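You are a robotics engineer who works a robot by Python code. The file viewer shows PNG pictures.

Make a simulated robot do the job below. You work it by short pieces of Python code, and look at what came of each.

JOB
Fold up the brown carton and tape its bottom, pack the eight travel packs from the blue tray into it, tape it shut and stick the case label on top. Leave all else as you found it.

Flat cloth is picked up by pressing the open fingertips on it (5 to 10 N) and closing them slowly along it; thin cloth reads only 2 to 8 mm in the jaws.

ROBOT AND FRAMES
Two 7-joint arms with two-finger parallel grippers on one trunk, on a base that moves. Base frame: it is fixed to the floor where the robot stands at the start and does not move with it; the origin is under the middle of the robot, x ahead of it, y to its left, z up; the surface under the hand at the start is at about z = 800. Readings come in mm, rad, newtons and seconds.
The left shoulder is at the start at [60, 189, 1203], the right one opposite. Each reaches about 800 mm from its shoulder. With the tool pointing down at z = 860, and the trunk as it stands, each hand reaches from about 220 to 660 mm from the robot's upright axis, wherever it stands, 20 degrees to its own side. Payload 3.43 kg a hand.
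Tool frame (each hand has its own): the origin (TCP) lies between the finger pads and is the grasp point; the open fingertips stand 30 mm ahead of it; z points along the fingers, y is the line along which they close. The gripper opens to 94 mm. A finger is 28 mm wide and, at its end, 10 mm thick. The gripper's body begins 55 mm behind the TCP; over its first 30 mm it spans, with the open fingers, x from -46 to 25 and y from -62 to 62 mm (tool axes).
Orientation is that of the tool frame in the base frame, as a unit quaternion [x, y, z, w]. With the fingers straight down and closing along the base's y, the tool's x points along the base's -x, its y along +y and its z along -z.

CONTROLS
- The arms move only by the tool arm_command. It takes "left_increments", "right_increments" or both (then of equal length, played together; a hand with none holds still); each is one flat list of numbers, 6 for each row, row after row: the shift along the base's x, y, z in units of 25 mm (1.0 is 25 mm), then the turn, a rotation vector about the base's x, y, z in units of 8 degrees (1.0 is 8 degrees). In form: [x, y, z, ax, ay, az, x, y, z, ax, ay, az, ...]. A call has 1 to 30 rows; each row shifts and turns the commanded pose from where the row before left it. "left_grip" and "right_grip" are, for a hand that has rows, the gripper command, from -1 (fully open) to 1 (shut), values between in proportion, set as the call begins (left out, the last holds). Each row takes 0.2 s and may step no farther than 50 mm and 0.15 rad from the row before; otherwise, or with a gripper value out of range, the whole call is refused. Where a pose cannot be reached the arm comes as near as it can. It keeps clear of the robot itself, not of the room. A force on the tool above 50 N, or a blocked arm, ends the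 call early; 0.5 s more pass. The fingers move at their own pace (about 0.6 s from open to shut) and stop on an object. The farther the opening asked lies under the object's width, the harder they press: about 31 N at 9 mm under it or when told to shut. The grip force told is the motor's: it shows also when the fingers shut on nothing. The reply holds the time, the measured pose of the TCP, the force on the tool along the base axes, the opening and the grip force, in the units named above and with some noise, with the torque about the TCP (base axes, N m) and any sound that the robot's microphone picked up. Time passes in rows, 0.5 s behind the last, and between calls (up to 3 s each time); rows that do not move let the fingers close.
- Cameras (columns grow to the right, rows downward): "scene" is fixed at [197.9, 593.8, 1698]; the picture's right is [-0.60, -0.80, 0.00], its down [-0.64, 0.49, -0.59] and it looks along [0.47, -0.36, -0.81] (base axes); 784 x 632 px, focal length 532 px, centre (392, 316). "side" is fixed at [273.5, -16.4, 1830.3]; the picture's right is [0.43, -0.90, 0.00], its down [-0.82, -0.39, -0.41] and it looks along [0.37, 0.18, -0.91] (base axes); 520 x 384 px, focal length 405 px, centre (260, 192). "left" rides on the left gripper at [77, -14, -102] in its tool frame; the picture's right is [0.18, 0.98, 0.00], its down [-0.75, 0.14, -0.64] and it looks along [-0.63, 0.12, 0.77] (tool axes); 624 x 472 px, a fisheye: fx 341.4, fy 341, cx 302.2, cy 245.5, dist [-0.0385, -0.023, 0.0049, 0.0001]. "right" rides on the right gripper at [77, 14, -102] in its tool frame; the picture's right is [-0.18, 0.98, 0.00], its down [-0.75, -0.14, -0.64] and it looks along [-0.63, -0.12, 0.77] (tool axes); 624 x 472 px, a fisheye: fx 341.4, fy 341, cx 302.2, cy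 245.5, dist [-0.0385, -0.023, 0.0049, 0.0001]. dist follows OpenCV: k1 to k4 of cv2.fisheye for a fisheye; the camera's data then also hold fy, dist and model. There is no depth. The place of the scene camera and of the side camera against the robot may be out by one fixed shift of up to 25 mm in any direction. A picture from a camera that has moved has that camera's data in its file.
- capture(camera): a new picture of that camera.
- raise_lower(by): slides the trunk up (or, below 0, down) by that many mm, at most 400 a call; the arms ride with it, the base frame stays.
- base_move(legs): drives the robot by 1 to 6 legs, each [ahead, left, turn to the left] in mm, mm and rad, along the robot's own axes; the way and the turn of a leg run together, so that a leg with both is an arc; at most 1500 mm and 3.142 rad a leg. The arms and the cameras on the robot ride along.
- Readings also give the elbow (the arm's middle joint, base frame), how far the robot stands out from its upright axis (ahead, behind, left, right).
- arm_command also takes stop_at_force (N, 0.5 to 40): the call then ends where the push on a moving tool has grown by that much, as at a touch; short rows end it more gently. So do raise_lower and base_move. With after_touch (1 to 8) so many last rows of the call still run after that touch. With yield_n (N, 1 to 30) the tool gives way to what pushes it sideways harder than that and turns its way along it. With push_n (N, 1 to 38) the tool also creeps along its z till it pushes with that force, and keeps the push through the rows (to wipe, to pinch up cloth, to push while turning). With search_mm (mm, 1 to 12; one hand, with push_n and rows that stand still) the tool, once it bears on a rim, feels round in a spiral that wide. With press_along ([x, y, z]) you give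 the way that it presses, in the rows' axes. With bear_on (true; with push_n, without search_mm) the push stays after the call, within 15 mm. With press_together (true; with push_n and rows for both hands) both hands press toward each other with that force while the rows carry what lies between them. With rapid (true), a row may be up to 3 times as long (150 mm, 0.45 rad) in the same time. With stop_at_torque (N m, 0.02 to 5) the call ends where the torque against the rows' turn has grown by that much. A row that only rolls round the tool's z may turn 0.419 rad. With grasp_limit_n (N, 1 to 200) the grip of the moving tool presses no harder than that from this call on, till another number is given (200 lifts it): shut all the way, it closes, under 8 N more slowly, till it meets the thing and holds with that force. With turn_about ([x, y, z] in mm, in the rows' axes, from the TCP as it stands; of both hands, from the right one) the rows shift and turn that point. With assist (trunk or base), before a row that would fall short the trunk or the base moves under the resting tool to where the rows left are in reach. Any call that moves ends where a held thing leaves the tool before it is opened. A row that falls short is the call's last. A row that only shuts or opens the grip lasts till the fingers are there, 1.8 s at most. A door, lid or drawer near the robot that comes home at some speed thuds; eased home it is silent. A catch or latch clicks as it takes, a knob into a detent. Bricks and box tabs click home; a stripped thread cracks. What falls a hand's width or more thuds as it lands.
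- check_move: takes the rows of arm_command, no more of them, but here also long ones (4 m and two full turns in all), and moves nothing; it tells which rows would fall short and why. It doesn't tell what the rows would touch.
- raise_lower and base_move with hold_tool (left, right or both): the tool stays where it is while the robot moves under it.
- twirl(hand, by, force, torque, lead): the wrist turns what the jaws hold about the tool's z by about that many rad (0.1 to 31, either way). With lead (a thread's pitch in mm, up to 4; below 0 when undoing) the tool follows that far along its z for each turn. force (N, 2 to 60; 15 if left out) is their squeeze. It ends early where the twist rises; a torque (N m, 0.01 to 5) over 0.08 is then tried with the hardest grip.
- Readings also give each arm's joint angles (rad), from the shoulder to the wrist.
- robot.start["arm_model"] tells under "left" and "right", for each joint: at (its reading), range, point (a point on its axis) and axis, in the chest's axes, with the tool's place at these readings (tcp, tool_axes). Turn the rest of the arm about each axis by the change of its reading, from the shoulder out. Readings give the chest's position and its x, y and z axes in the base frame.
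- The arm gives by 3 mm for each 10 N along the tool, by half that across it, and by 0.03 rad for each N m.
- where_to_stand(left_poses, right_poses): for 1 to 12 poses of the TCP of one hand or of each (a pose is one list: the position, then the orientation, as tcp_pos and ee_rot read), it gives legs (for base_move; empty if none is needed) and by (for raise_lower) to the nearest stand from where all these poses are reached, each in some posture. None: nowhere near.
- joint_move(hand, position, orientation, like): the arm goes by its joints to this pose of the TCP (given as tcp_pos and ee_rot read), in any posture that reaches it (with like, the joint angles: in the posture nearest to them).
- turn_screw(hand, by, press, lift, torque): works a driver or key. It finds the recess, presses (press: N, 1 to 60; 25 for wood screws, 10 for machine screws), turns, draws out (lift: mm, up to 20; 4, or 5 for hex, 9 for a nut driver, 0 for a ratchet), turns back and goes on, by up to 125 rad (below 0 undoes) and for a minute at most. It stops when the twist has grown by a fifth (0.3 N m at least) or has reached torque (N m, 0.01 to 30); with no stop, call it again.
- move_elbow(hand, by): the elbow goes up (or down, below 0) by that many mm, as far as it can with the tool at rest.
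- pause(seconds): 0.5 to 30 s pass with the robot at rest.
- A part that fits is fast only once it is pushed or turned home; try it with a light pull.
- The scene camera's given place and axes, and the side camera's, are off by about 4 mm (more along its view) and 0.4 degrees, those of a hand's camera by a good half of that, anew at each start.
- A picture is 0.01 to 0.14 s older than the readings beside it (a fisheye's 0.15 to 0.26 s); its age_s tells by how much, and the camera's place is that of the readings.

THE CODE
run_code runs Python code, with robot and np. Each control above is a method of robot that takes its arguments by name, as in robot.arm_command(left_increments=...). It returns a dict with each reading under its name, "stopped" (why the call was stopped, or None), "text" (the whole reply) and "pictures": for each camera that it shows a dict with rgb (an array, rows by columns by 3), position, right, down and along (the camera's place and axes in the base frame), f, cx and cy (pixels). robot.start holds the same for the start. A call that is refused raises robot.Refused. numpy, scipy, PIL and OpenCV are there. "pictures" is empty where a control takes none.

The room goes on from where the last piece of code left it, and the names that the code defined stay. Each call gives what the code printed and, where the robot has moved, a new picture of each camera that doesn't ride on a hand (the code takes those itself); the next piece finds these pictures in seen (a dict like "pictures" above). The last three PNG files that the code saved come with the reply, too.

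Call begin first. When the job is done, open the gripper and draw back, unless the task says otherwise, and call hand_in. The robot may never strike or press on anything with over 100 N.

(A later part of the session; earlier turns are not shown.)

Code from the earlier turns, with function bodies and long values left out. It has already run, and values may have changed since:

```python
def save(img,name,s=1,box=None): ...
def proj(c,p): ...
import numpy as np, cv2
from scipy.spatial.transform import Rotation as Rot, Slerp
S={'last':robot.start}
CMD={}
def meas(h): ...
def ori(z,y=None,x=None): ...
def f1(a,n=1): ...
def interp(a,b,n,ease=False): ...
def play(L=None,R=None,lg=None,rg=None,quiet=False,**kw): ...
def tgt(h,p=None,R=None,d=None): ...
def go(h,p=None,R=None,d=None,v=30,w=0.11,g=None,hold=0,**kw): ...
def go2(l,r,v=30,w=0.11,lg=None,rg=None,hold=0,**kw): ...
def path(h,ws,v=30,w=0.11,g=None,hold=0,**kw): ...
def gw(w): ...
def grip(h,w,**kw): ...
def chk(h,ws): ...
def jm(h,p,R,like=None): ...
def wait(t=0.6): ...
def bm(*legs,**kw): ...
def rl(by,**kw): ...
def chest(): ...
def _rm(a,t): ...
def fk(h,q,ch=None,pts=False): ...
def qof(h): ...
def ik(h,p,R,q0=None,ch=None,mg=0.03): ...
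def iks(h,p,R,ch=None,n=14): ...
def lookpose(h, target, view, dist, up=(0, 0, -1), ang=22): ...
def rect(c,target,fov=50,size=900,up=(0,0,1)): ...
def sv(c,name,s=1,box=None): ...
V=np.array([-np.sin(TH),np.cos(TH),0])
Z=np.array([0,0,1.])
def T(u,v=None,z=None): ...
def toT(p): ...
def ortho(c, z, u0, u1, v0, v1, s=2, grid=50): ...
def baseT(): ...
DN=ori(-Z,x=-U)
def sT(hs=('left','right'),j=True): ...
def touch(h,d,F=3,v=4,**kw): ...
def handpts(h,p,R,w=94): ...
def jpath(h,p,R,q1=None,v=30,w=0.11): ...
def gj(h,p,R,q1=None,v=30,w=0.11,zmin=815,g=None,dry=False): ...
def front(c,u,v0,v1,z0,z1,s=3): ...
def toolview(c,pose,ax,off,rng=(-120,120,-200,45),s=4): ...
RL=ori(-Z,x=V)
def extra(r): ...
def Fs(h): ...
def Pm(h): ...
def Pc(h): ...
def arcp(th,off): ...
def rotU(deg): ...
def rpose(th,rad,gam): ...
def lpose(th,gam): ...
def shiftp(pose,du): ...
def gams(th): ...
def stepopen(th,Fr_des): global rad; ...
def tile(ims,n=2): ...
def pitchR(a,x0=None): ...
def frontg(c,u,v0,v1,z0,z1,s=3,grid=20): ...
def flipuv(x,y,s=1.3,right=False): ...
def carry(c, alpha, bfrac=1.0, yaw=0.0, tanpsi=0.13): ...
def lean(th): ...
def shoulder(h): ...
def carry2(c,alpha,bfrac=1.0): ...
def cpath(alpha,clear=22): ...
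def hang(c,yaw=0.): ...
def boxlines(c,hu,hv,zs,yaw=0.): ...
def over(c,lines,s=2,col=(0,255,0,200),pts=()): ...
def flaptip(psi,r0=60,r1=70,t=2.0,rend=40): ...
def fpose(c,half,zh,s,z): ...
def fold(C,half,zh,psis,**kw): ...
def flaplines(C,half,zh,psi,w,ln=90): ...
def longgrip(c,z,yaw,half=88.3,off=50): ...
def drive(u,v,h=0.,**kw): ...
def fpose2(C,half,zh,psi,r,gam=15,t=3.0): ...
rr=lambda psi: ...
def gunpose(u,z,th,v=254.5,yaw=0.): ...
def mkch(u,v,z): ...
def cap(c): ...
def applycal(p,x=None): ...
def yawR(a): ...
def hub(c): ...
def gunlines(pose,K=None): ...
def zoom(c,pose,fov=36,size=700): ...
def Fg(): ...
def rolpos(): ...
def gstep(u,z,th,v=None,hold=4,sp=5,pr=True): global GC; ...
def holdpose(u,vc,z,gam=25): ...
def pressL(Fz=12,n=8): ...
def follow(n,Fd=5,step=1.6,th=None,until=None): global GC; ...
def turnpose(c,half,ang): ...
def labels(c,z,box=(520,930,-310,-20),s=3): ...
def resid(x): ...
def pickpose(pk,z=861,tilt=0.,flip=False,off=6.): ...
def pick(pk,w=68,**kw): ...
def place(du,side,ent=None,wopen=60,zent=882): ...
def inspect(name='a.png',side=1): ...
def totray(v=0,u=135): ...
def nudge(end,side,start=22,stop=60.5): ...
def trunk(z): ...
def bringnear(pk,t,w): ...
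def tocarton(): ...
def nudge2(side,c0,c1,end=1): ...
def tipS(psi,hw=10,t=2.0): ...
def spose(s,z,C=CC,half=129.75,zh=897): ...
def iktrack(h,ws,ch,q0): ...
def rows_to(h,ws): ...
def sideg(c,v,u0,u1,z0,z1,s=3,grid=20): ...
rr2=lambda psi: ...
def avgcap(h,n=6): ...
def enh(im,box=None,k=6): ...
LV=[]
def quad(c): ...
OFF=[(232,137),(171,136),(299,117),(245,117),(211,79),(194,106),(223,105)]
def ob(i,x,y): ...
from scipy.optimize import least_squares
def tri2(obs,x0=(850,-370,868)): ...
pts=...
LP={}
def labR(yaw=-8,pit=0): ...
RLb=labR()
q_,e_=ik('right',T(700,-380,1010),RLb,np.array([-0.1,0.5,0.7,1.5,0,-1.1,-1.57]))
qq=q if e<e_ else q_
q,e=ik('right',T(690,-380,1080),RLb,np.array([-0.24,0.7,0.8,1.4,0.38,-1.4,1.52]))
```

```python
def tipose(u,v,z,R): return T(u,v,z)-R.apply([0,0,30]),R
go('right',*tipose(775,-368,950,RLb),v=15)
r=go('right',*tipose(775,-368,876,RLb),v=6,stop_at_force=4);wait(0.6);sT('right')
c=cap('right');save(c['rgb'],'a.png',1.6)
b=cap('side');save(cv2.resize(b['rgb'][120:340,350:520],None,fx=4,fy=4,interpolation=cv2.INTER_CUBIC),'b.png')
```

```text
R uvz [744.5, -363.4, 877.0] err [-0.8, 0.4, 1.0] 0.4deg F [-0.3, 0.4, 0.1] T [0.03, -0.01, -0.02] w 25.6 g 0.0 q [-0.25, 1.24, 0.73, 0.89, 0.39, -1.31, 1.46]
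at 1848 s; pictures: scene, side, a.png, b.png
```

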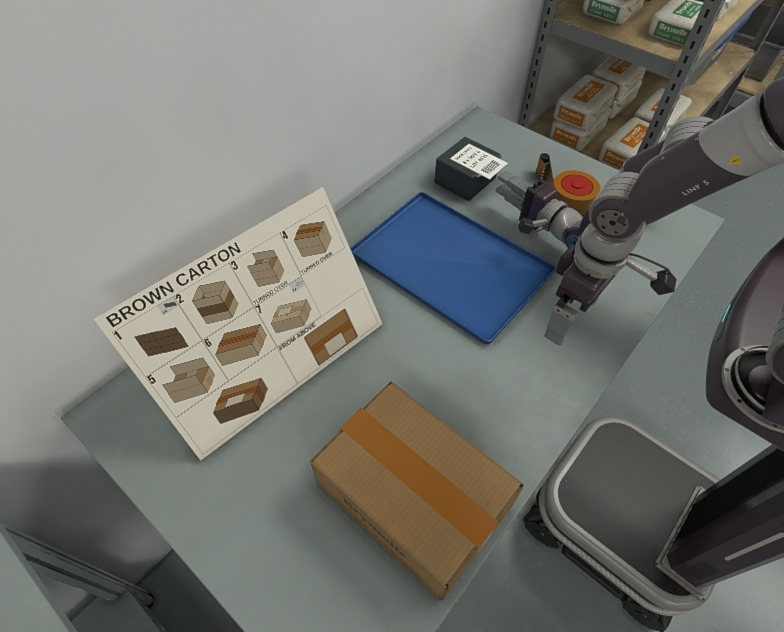

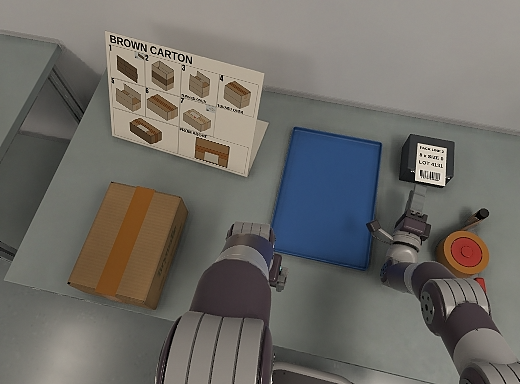

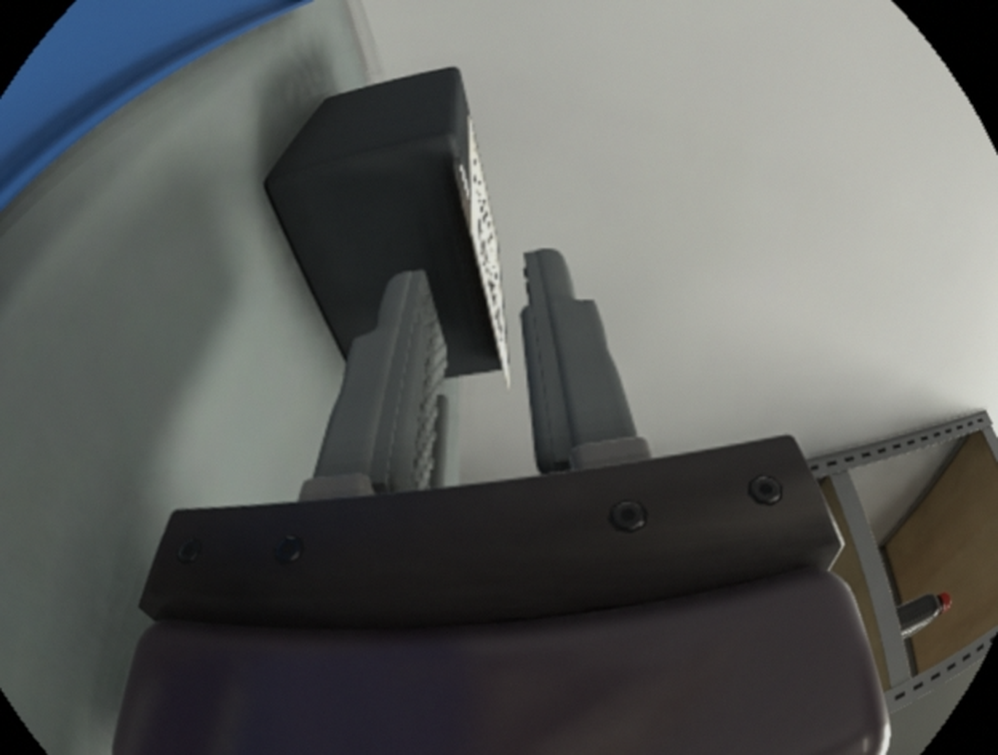

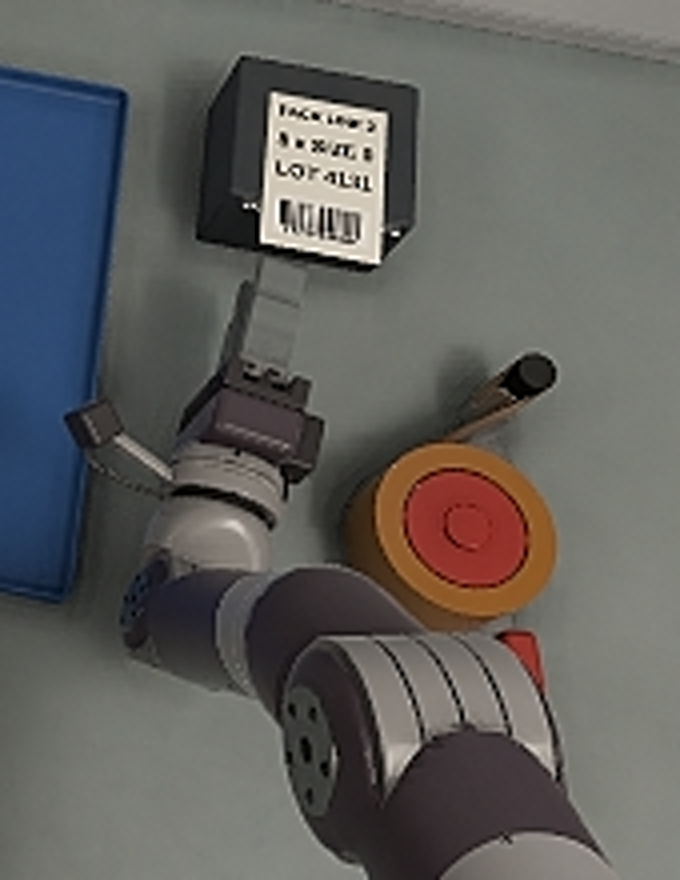

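```python
RLb=labR(-5)
r=go('right',*tipose(788,-393,875.5,RLb),v=5,w=0.03,stop_at_force=4);wait(0.8);sT('right')
c=avgcap('right',3)
def lab_lines(z):
    P=[T(799.5,-357.3,z),T(799.5,-433,z),T(913.5,-432.5,z),T(913.5,-356.6,z)];return [(P[i],P[(i+1)%4]) for i in range(4)]
p,R=meas('right');w_=S['last']['right_width']
fl=[(p+R.apply([-14,s*w_/2,30]),p+R.apply([14,s*w_/2,30])) for s in(-1,1)]
im=over(c,lab_lines(875.5)+fl,s=4,col=(0,255,0,160));save(im,'a.png',1,box=(880,200,1560,1100))
```

```text
R uvz [758.7, -390.4, 876.1] err [0.6, 0.0, 0.6] 0.2deg F [-0.3, 0.7, -0.5] T [-0.02, 0.00, -0.03] w 25.6 g 0.1 q [-0.15, 1.25, 0.72, 0.87, 0.25, -1.28, 1.50]
at 1850 s; pictures: scene, side, a.png
```

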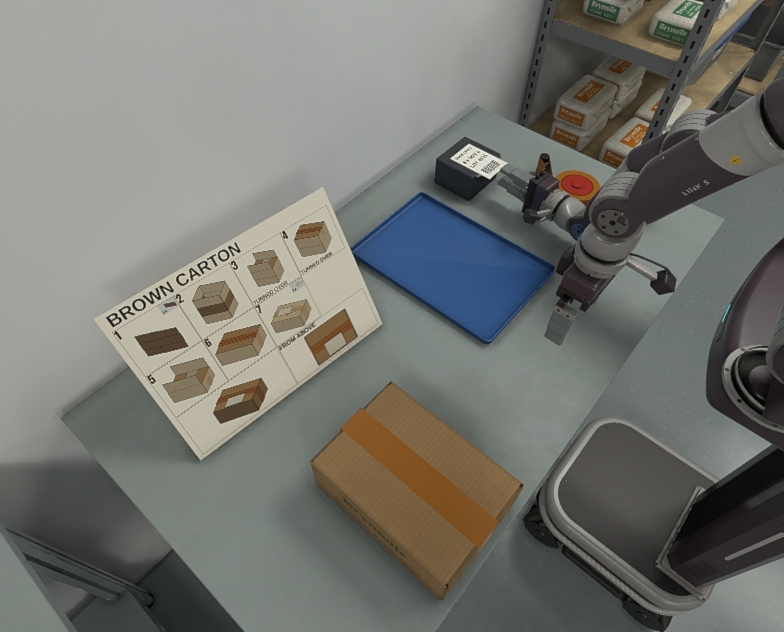

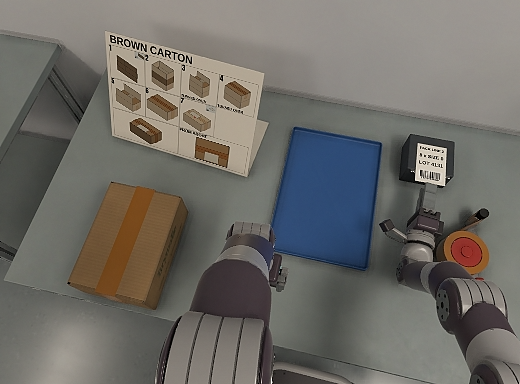

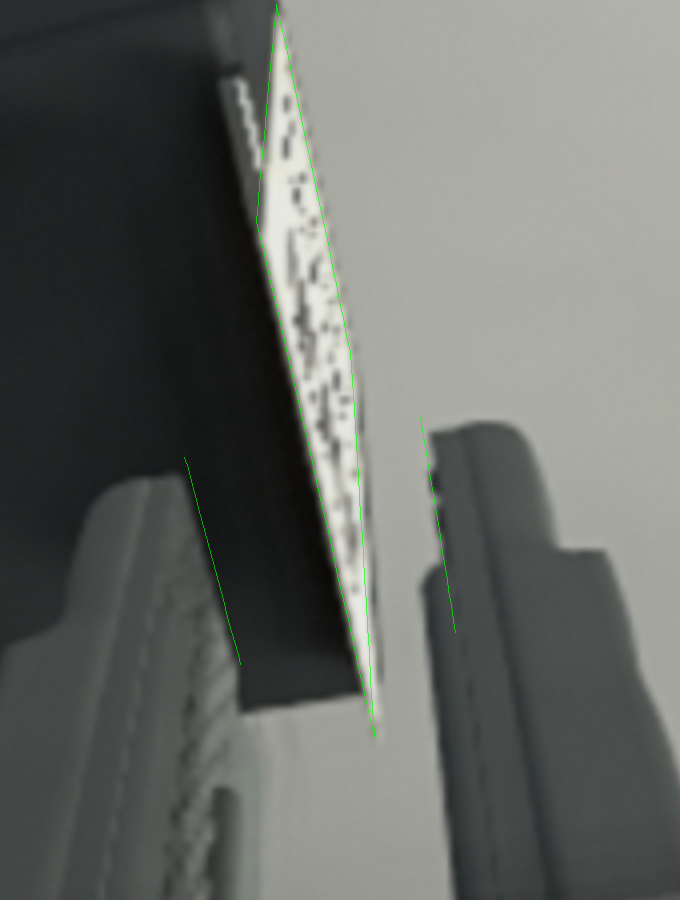

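```python
def tipm(h='right'): p,R=meas(h);return toT(p+R.apply([0,0,30]))
r=go('right',*tipose(816,-394,875.2,RLb),v=3,stop_at_force=3,hold=3);print(f1(tipm()))
if not r['stopped']:
    for i in range(3):
        e=tipm()-np.array([816.5,-394,875.3])
        if abs(e[2])<0.5 and abs(e[0])<1.2: break
        go('right',d=-T(*e)*0.8,v=2,hold=3);print(f1(tipm()))
    go('right',g=gw(14),hold=4);sT('right',j=False)
    go('right',g=gw(7),hold=4);sT('right',j=False)
    c=cap('right');save(c['rgb'],'a.png',4,box=(220,50,390,275))
```

```text
[816.4, -395.4, 875.8]
[817.2, -393.5, 876.8]
[815.3, -394.7, 874.0]
[817.0, -393.6, 875.7]
R uvz [786.7, -390.5, 875.7] err [-0.0, -0.4, 1.2] 0.3deg F [-0.1, 0.0, -0.2] T [-0.01, -0.02, 0.03] w 13.4 g 0.0 
R uvz [786.8, -390.9, 875.4] err [0.1, -0.8, 0.9] 0.3deg F [0.0, -0.4, -0.2] T [-0.03, 0.02, 0.01] w 7.2 g 0.1
at 1858 s; pictures: scene, side, a.png
```

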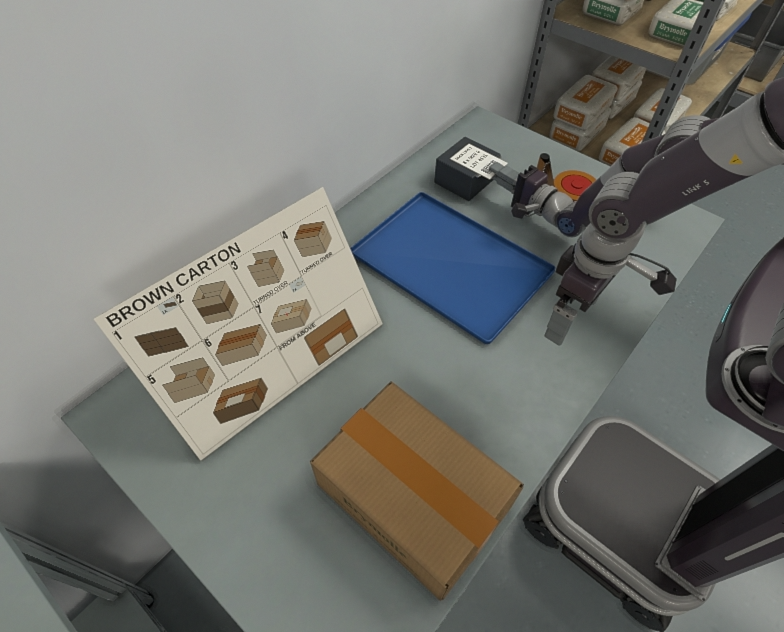

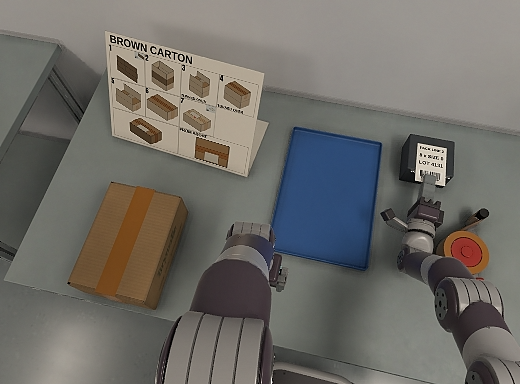

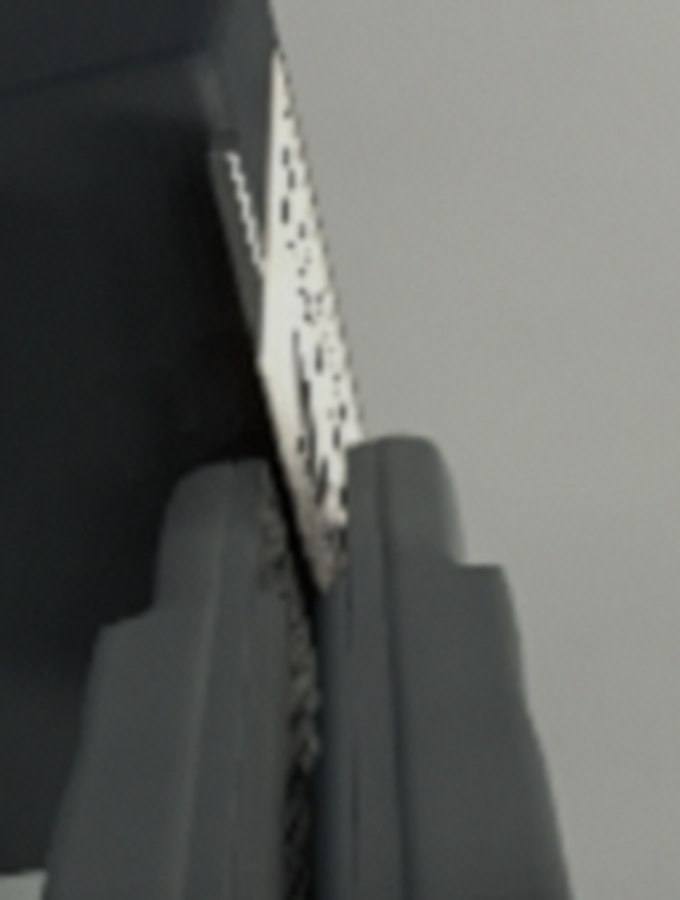

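```python
go('right',g=1,hold=6);sT('right',j=False)
LG=meas('right')
c0=cap('right')
for i in range(6):
    r=go('right',d=T(-2.5,0,0.6),v=2,hold=2);print(f1(tipm()),f1(Fs('right')),f1(toT(S['last']['right_torque']),2),S['last']['right_width'])
    if np.linalg.norm(Fs('right'))>8: break
c=cap('right');b=cap('side')
save(np.hstack([cv2.resize(x['rgb'][40:275,220:390],None,fx=3,fy=3,interpolation=cv2.INTER_CUBIC) for x in(c0,c)]),'a.png')
save(cv2.resize(b['rgb'][120:240,380:480],None,fx=6,fy=6,interpolation=cv2.INTER_CUBIC),'b.png')
```

```text
R uvz [786.7, -390.8, 875.7] err [0.0, -0.7, 1.2] 0.3deg F [2.4, -0.8, 1.4] T [-0.07, 0.01, 0.00] w 0.0 g 28.3 
[815.0, -393.5, 875.9] [0.0, 0.2, -0.4] [-0.01, -0.02, -0.02] 0.0
[811.9, -392.3, 876.6] [-1.5, 0.4, -0.7] [0.03, -0.01, 0.02] 0.0
[810.2, -394.5, 877.4] [-0.5, 0.6, 0.8] [0.03, -0.01, 0.02] 0.0
[806.7, -392.6, 877.6] [-0.2, -0.7, 0.6] [0.05, -0.03, -0.01] 0.0
[804.4, -393.8, 878.2] [-0.3, -0.9, 0.1] [0.00, 0.02, 0.00] 0.0
[802.5, -393.8, 878.0] [0.7, 0.1, 0.6] [-0.01, 0.01, 0.03] 0.0
at 1866 s; pictures: scene, side, a.png, b.png
```

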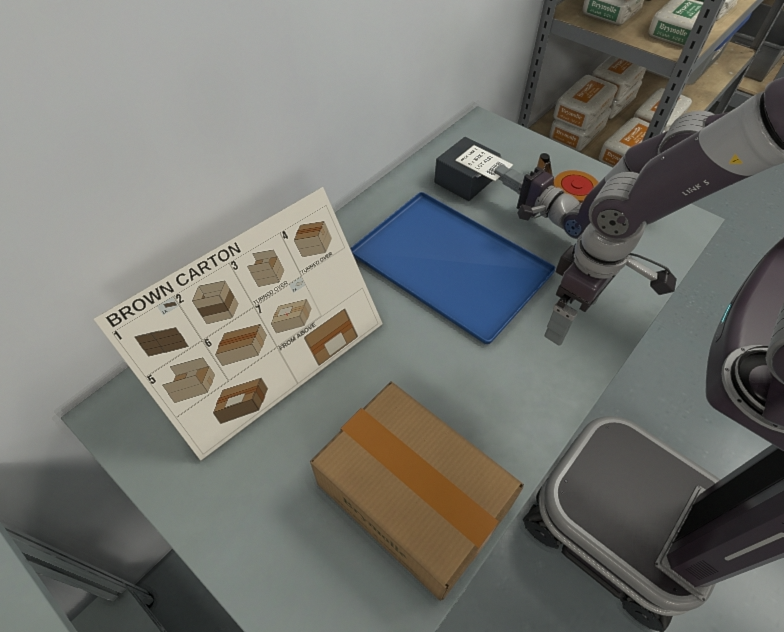

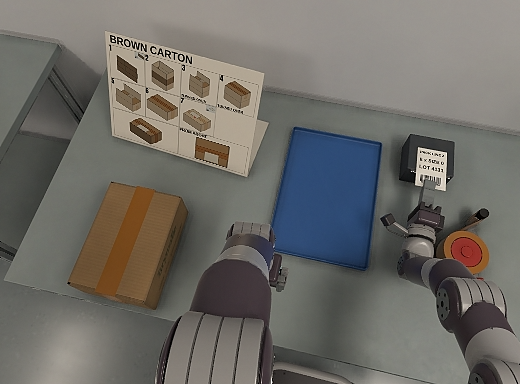

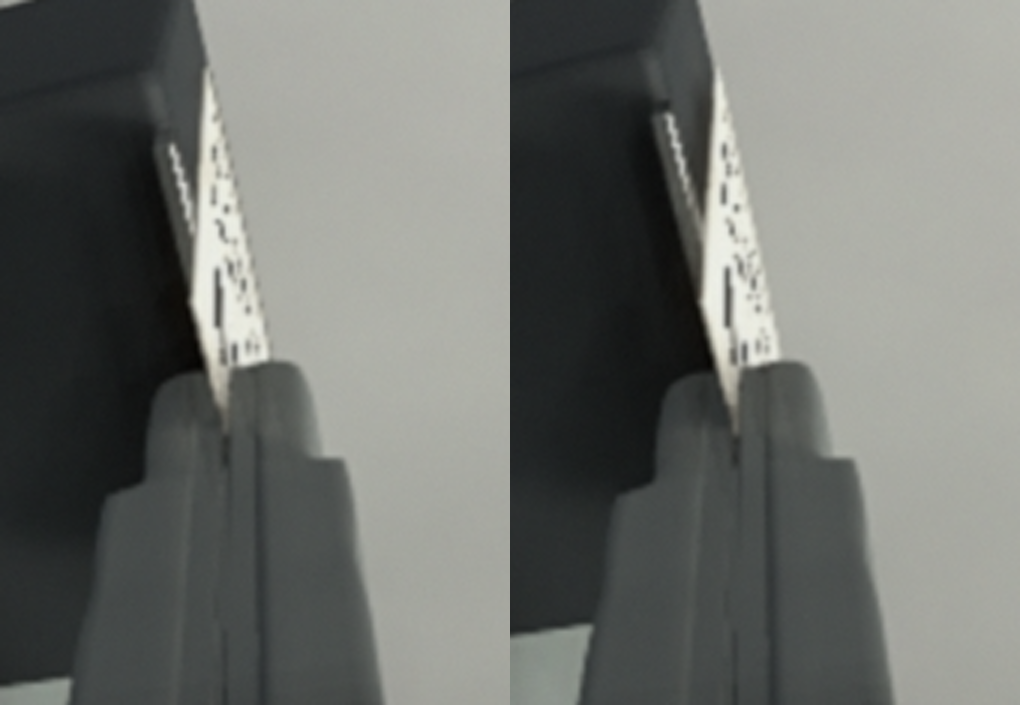

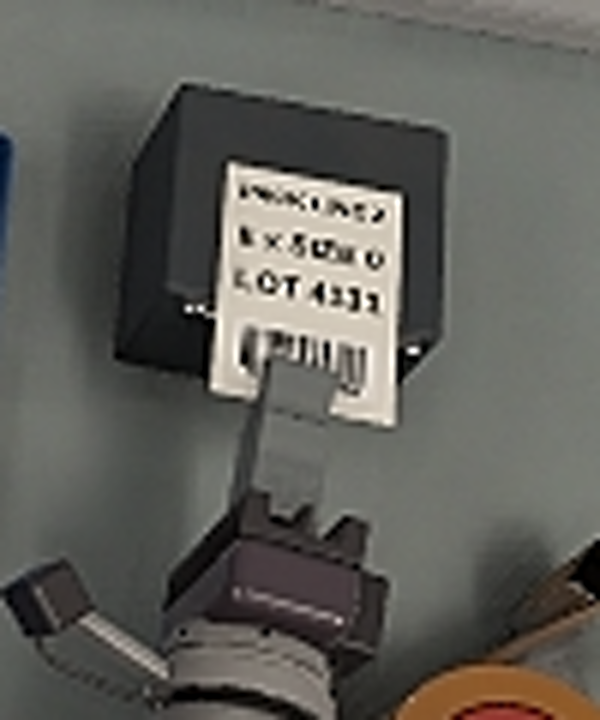

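```python
go('right',d=T(-10,3,30),v=6);go('right',d=T(-20,10,60),v=12);go('right',T(640,-330,1030),v=15,hold=3);sT('right')
c=cap('right');save(c['rgb'],'a.png',1.5)
# label corners in tool frame
LC=np.array([LG[1].inv().apply(T(*x)-LG[0]) for x in[(799.5,-357.3,875.3),(799.5,-433,875.3),(913.5,-432.5,875.3),(913.5,-356.6,875.3)]]);print(LC)
LCm=LC.copy();LCm[:,1]=0
FARm=(LCm[2]+LCm[3])/2
dl=FARm-(LCm[0]+LCm[1])/2;print('label axis in tool',np.degrees(np.arctan2(dl[0],dl[2])))
R0=labR(-np.degrees(np.arctan2(dl[0],dl[2])))
def labpose(u,v,z,pit):
    R=Rot.from_rotvec(V*np.radians(pit))*R0;return T(u,v,z)-R.apply(FARm),R
p,R=labpose(536,341.5,904,20);print(f1(toT(p)),toT(p+R.apply(LCm)))
def pinpose(u,v,z,t=12):
    R=Rot.from_rotvec(-V*np.radians(t))*RL;return T(u,v,z)-R.apply([0,0,30]),R
for bu,bv,bz in[(-70,260,1170),(-70,300,1170),(-60,260,1200)]:
    ch=mkch(bu,bv,bz)
    a=iktrack('right',[labpose(536,341.5,960,10),labpose(536,341.5,904,20),labpose(500,341.5,917,20)],ch,qof('right'))
    b=iktrack('left',[pinpose(525,345,980),pinpose(525,345,905)],ch,qof('left'))
    print(bu,bv,bz,[(f1(x[0],2),round(x[1],1)) for x in a+b])
```

```text
R uvz [640.4, -331.8, 1031.7] err [0.4, -1.8, 1.7] 0.3deg F [-0.1, -0.8, -0.5] T [0.01, -0.01, 0.00] w 0.0 g 28.9 q [-0.41, 0.45, 1.02, 1.55, 0.50, -1.47, 1.51]
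[[ 34.5  -0.6   9.9]
 [-41.   -0.3  16.4]
 [-30.6  -0.6 130. ]
 [ 45.   -0.9 123.4]]
label axis in tool 5.27713325002626
[416.9, 345.9, 947.4] [[429.1 379.3 942.9]
 [428.7 303.7 943.1]
 [535.8 303.6 904.1]
 [536.2 379.4 903.9]]
-70 260 1170 [('[-0.93, 0.68, 0.84, 1.34, 1.08, -1.26, 1.30]', np.float64(0.0)), ('[-0.90, 0.71, 0.81, 1.32, 1.11, -1.07, 1.25]', np.float64(0.0)), ('[-0.97, 0.62, 0.84, 1.42, 1.17, -1.11, 1.28]', np.float64(0.0)), ('[-0.21, 0.72, 0.32, 1.16, -0.06, 0.74, -1.32]', np.float64(0.0)), ('[-0.21, 0.85, 0.37, 1.12, -0.07, 0.60, -1.31]', np.float64(0.0))]
-70 300 1170 [('[-0.86, 0.60, 0.91, 1.43, 0.99, -1.28, 1.39]', np.float64(0.0)), ('[-0.82, 0.64, 0.87, 1.41, 1.00, -1.10, 1.34]', np.float64(0.0)), ('[-0.91, 0.54, 0.91, 1.52, 1.06, -1.13, 1.38]', np.float64(0.0)), ('[-0.28, 0.76, 0.30, 1.11, -0.08, 0.77, -1.23]', np.float64(0.0)), ('[-0.28, 0.89, 0.35, 1.08, -0.10, 0.63, -1.21]', np.float64(0.0))]
-60 260 1200 [('[-0.95, 0.76, 0.86, 1.28, 1.09, -1.28, 1.34]', np.float64(0.0)), ('[-0.92, 0.79, 0.83, 1.27, 1.11, -1.10, 1.29]', np.float64(0.0)), ('[-1.00, 0.70, 0.87, 1.37, 1.17, -1.14, 1.33]', np.float64(0.0)), ('[-0.21, 0.72, 0.37, 1.20, -0.07, 0.65, -1.31]', np.float64(0.0)), ('[-0.21, 0.87, 0.41, 1.14, -0.09, 0.52, -1.29]', np.float64(0.0))]
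at 1871 s; pictures: scene, side, a.png
```

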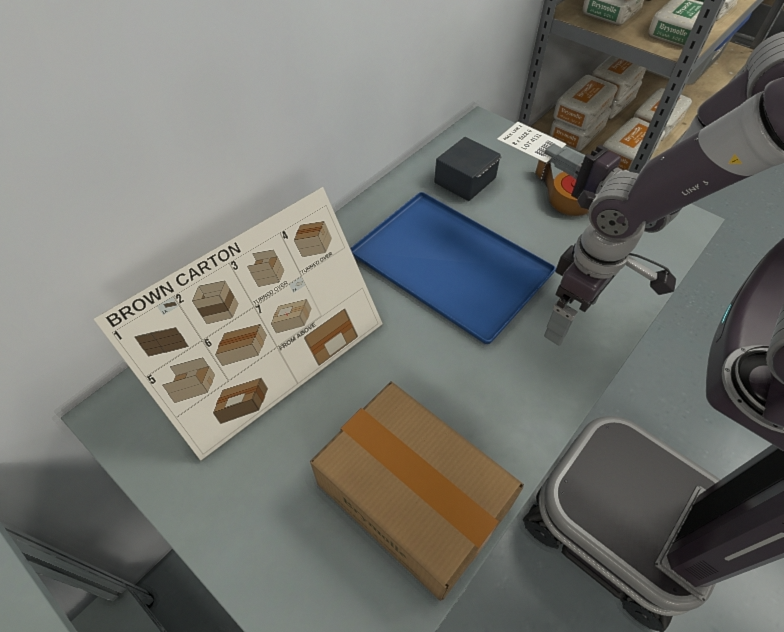

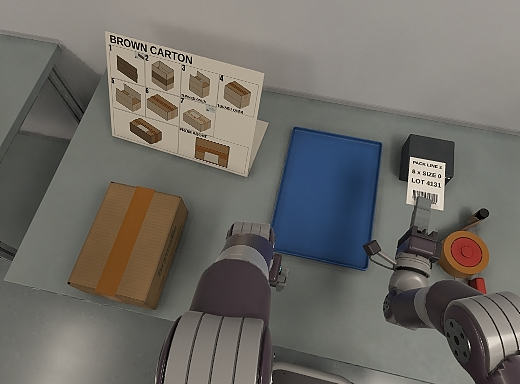

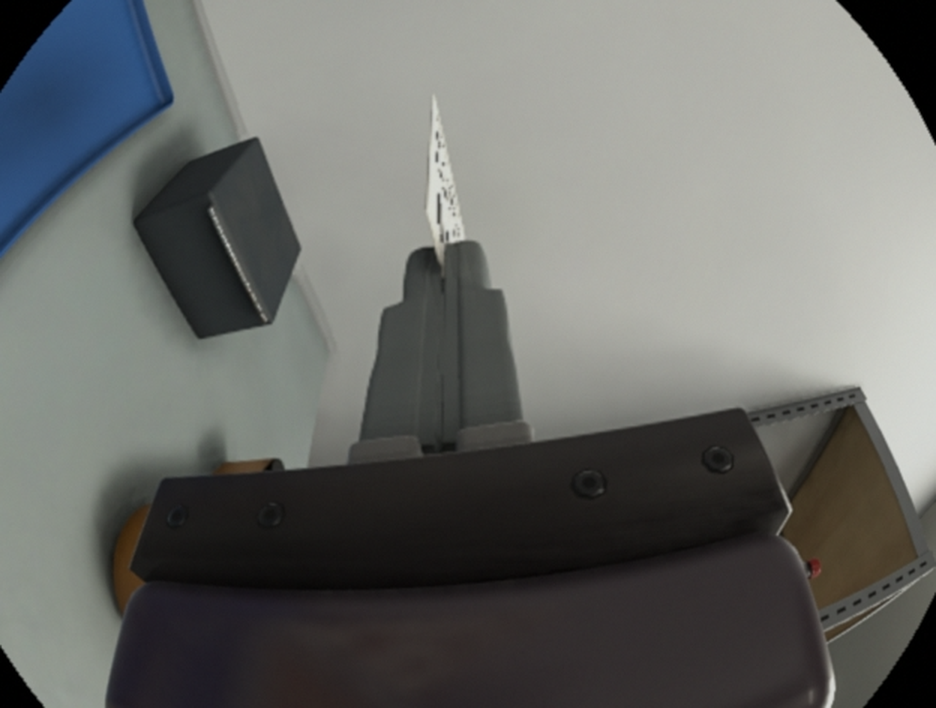

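```python
go('left',T(450,70,1080),DN,g=1)
drive(-40,-246);drive(-70,280)
go('right',*labpose(536,300,1000,8),v=15,w=0.05)
go('right',*labpose(536,341.5,935,20),v=12,w=0.05,hold=3);sT()
c=cap('right');p,R=meas('right');P=p+R.apply(LCm)
box=[T(351.5,207.5,903.5),T(605,207.5,903.5),T(605,390,903.5),T(351.5,390,903.5)]
im=over(c,[(P[i],P[(i+1)%4]) for i in range(4)]+[(box[i],box[(i+1)%4]) for i in range(4)],s=2,col=(0,255,0,160));save(im,'a.png')
```

```text
baseT [-41.374, -242.943, -0.002]
baseT [-68.617, 279.820, 0.000]
L uvz [279.1, 592.6, 1081.0] err [-0.3, -0.6, 0.2] 0.0deg F [0.6, 0.5, 0.5] T [0.03, 0.00, 0.00] w 0.0 g 24.5 q [0.41, -0.02, 0.48, 1.91, -0.00, 0.78, -0.41]
R uvz [415.8, 345.1, 979.5] err [-1.0, -0.8, 1.1] 0.4deg F [0.4, -0.2, 0.7] T [-0.03, 0.02, 0.01] w 0.0 g 28.3 q [-0.86, 0.55, 0.84, 1.46, 1.07, -1.07, 1.27]
at 1884 s; pictures: scene, side, a.png
```

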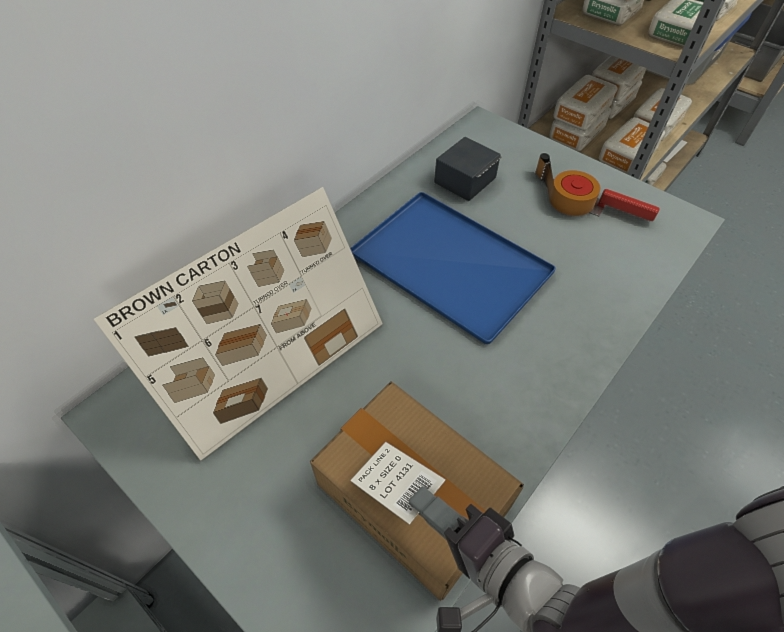

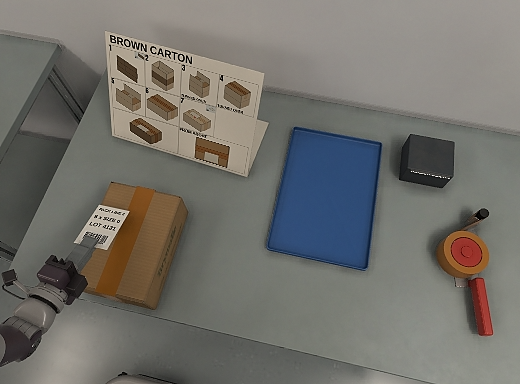

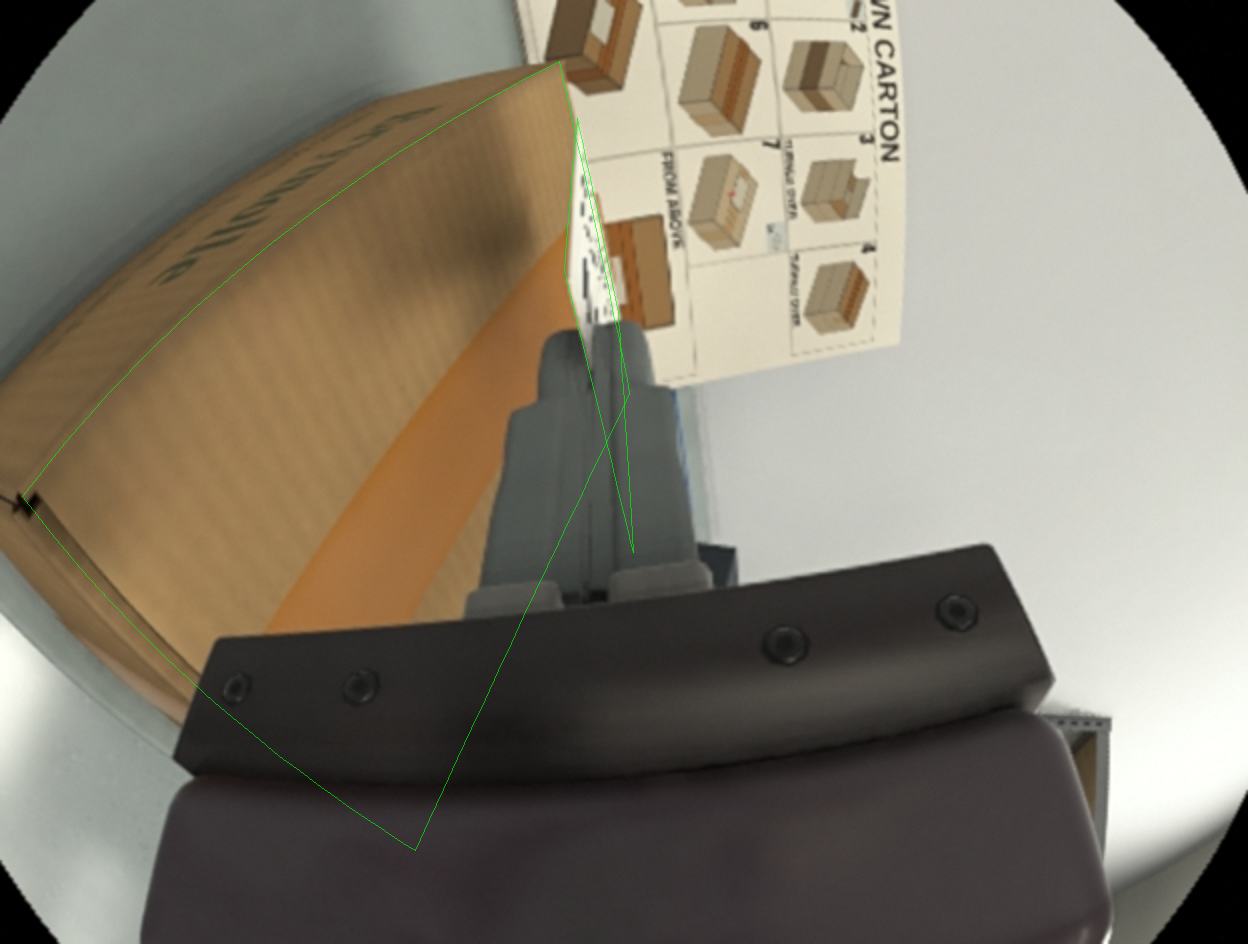

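```python
go('left',T(400,520,1060),RL,v=25)
go('left',*pinpose(522,420,990),v=20)
go('left',*pinpose(522,345,975),v=12,hold=2)
def farm(): p,R=meas('right');return toT(p+R.apply(FARm))
for z in(920,912,908,906,904.5):
    r=go('right',*labpose(536.5,342,z,20),v=3,w=0.03,hold=3);print(z,f1(farm()),f1(Fs('right')),f1(toT(S['last']['right_torque']),2))
    if np.linalg.norm(Fs('right'))>2.5 or farm()[2]<904.6: break
sT()
cl=cap('left');cr=cap('right');save(tile([cl['rgb'],cr['rgb']]),'a.png',1.3)
```

```text
920 [536.3, 341.6, 922.0] [0.8, 1.0, -0.2] [-0.01, -0.01, -0.01]
912 [537.2, 342.0, 914.0] [-1.0, -0.6, -0.3] [-0.00, -0.01, -0.01]
908 [536.6, 341.1, 910.7] [-0.1, -0.5, -0.2] [-0.01, 0.00, 0.02]
906 [536.6, 341.0, 909.1] [0.3, -0.2, 0.4] [0.01, -0.01, 0.02]
904.5 [536.8, 342.7, 905.6] [-0.8, 0.6, 0.9] [0.02, -0.01, -0.02]
L uvz [515.2, 342.9, 1003.9] err [-0.6, -2.1, -0.4] 0.2deg F [0.0, -0.3, 0.4] T [0.02, -0.00, 0.00] w 0.0 g 24.2 q [-0.26, 0.70, 0.34, 1.16, -0.08, 0.73, -1.26]
R uvz [417.5, 346.5, 948.3] err [0.1, 0.1, 0.4] 0.4deg F [-0.8, 0.6, 0.9] T [0.02, -0.01, -0.02] w 0.0 g 29.1 q [-0.87, 0.65, 0.86, 1.39, 1.05, -1.09, 1.31]
at 1899 s; pictures: scene, side, a.png
```

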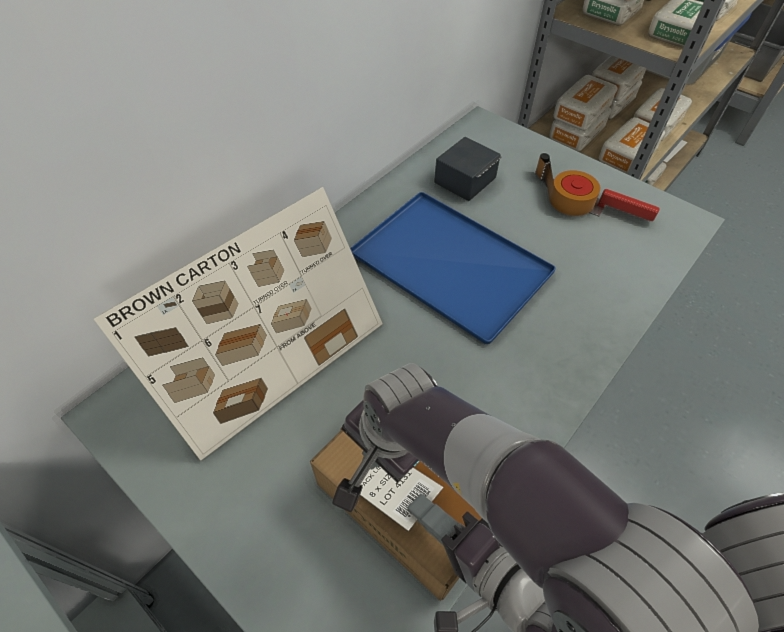

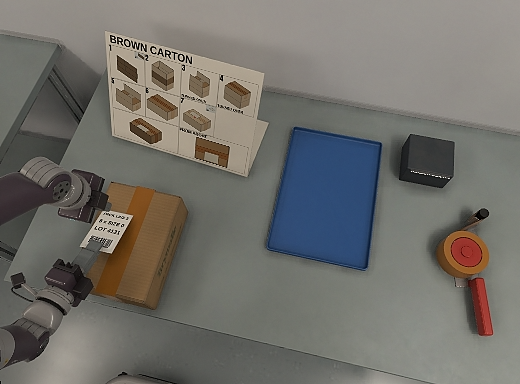

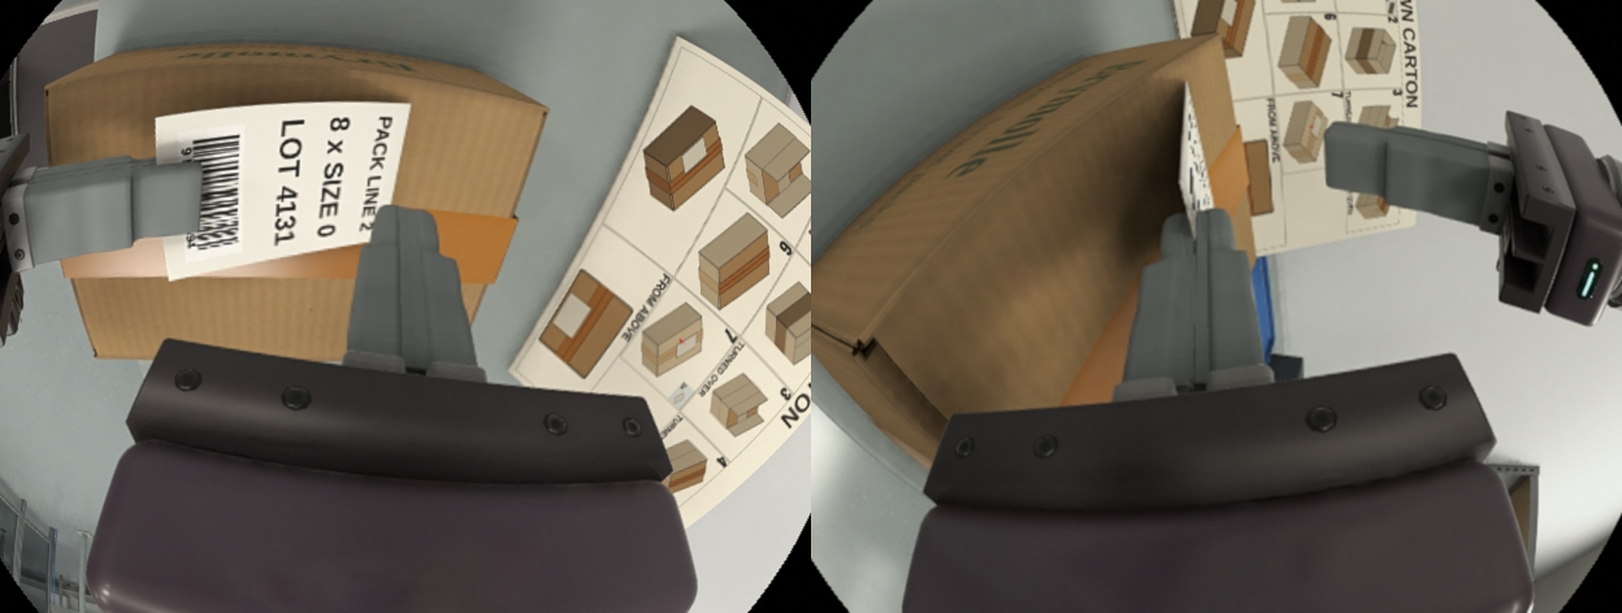

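```python
go('right',d=-Z*1.3,v=2,hold=3);print(f1(farm()),f1(Fs('right')),f1(toT(S['last']['right_torque']),2))
go('left',*pinpose(533,344,930),v=8,hold=3);print(f1(tipm('left')))
for z in(918,914,912,910.8,909.8,908.8,907.8,906.8):
    go('left',*pinpose(533,344,z),v=2.5,hold=4);print(z,f1(tipm('left')),f1(Fs('left')),'|',f1(Fs('right')),f1(toT(S['last']['right_torque']),2))
    if Fs('left')[2]>3: break
cl=cap('left');cr=cap('right');save(tile([cl['rgb'],cr['rgb']]),'a.png',1.3)
```

```text
[537.1, 341.5, 904.3] [0.3, -0.7, 0.8] [0.05, -0.00, -0.03]
[533.2, 341.1, 929.7]
918 [533.2, 341.2, 919.3] [-1.0, 1.2, 0.5] | [0.2, -0.2, 0.0] [-0.01, -0.01, 0.00]
914 [532.1, 341.6, 914.1] [-0.4, 0.2, 0.1] | [0.6, 0.2, -0.2] [0.03, 0.01, -0.01]
912 [532.9, 341.3, 913.1] [-0.3, 0.2, -0.5] | [-0.4, -0.2, 0.2] [-0.01, -0.02, -0.02]
910.8 [533.0, 341.1, 912.7] [-0.3, 1.3, 1.9] | [1.1, -1.6, -0.6] [0.03, -0.03, 0.01]
909.8 [533.4, 341.2, 910.8] [-0.3, -0.9, 3.9] | [0.4, 0.0, -0.9] [0.06, 0.02, 0.01]
at 1908 s; pictures: scene, side, a.png
```

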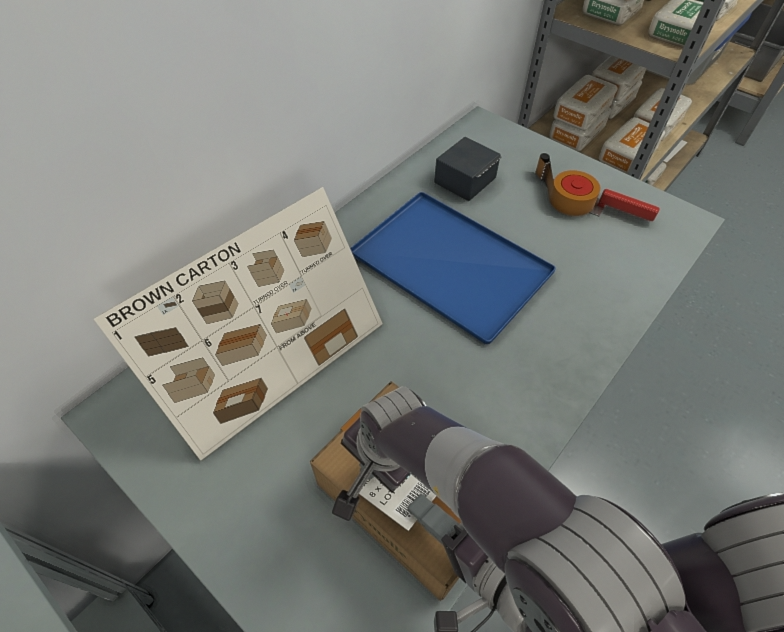

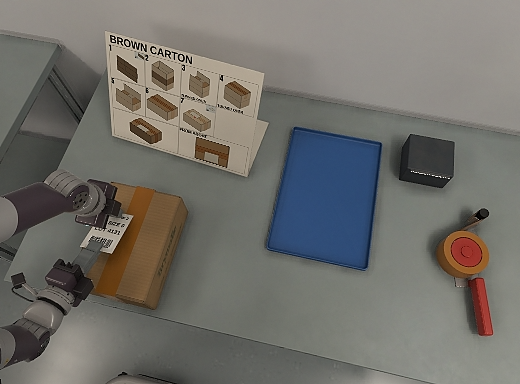

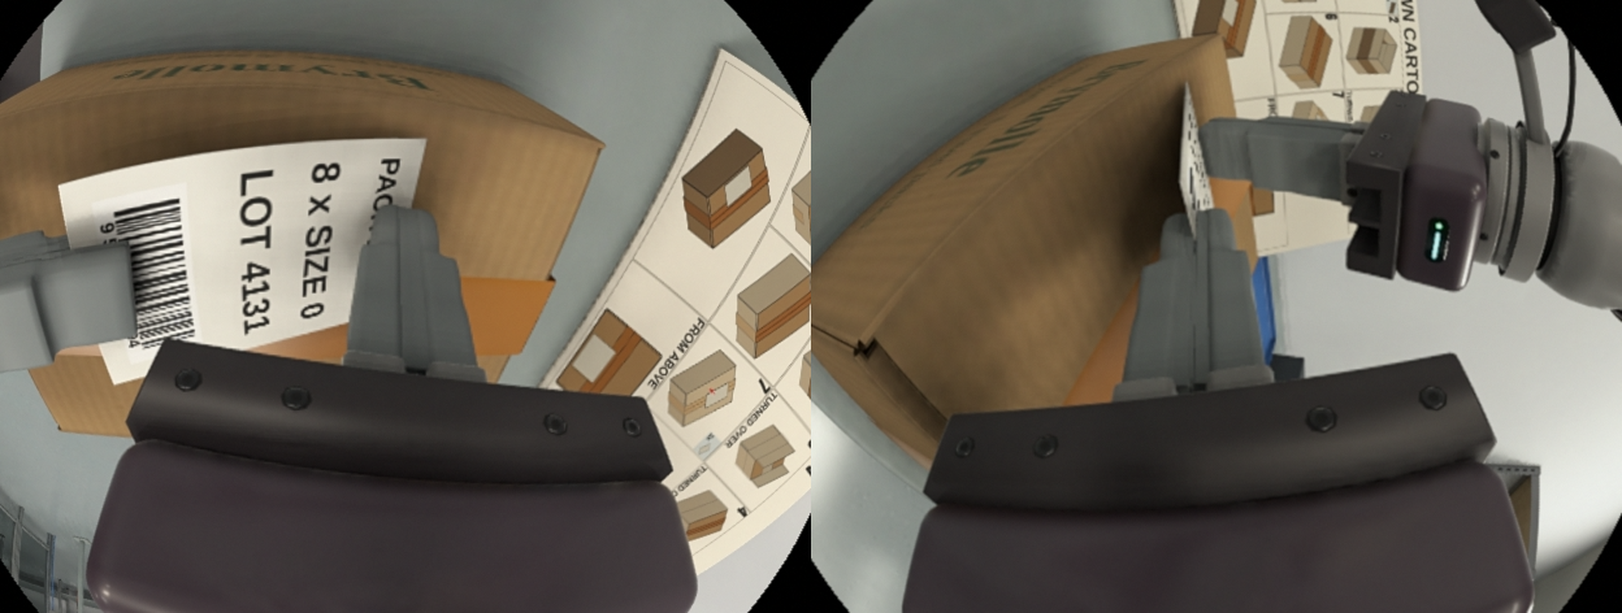

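```python
Rr=CMD['right'][1];zt=Rr.apply([0,0,1]);yt=Rr.apply([0,1,0])
go('right',d=yt*1.5,g=gw(6),v=0.5,hold=4);print(S['last']['right_width'],f1(Fs('left')),f1(Fs('right')))
ims=[]
for i in range(4):
    go('right',d=-zt*7,v=2,hold=2);print(f1(tipm()),f1(Fs('left')),f1(Fs('right')))
    ims.append(cap('left')['rgb'])
save(tile(ims),'a.png')
cr=cap('right');save(cr['rgb'],'b.png',1.3)
```

```text
6.1 [-0.7, -1.0, 3.6] [-0.4, -0.1, -0.5]
[438.8, 343.9, 940.5] [-0.5, 0.1, 3.5] [0.2, -0.5, -1.3]
[432.9, 345.6, 943.4] [-0.1, -0.2, 3.0] [-0.4, -0.0, 0.0]
[425.6, 345.1, 946.3] [0.0, -0.8, -0.3] [0.7, 0.6, 0.2]
[418.8, 346.5, 949.8] [0.1, -0.4, -0.6] [0.4, -0.3, 0.0]
at 1915 s; pictures: scene, side, a.png, b.png
```

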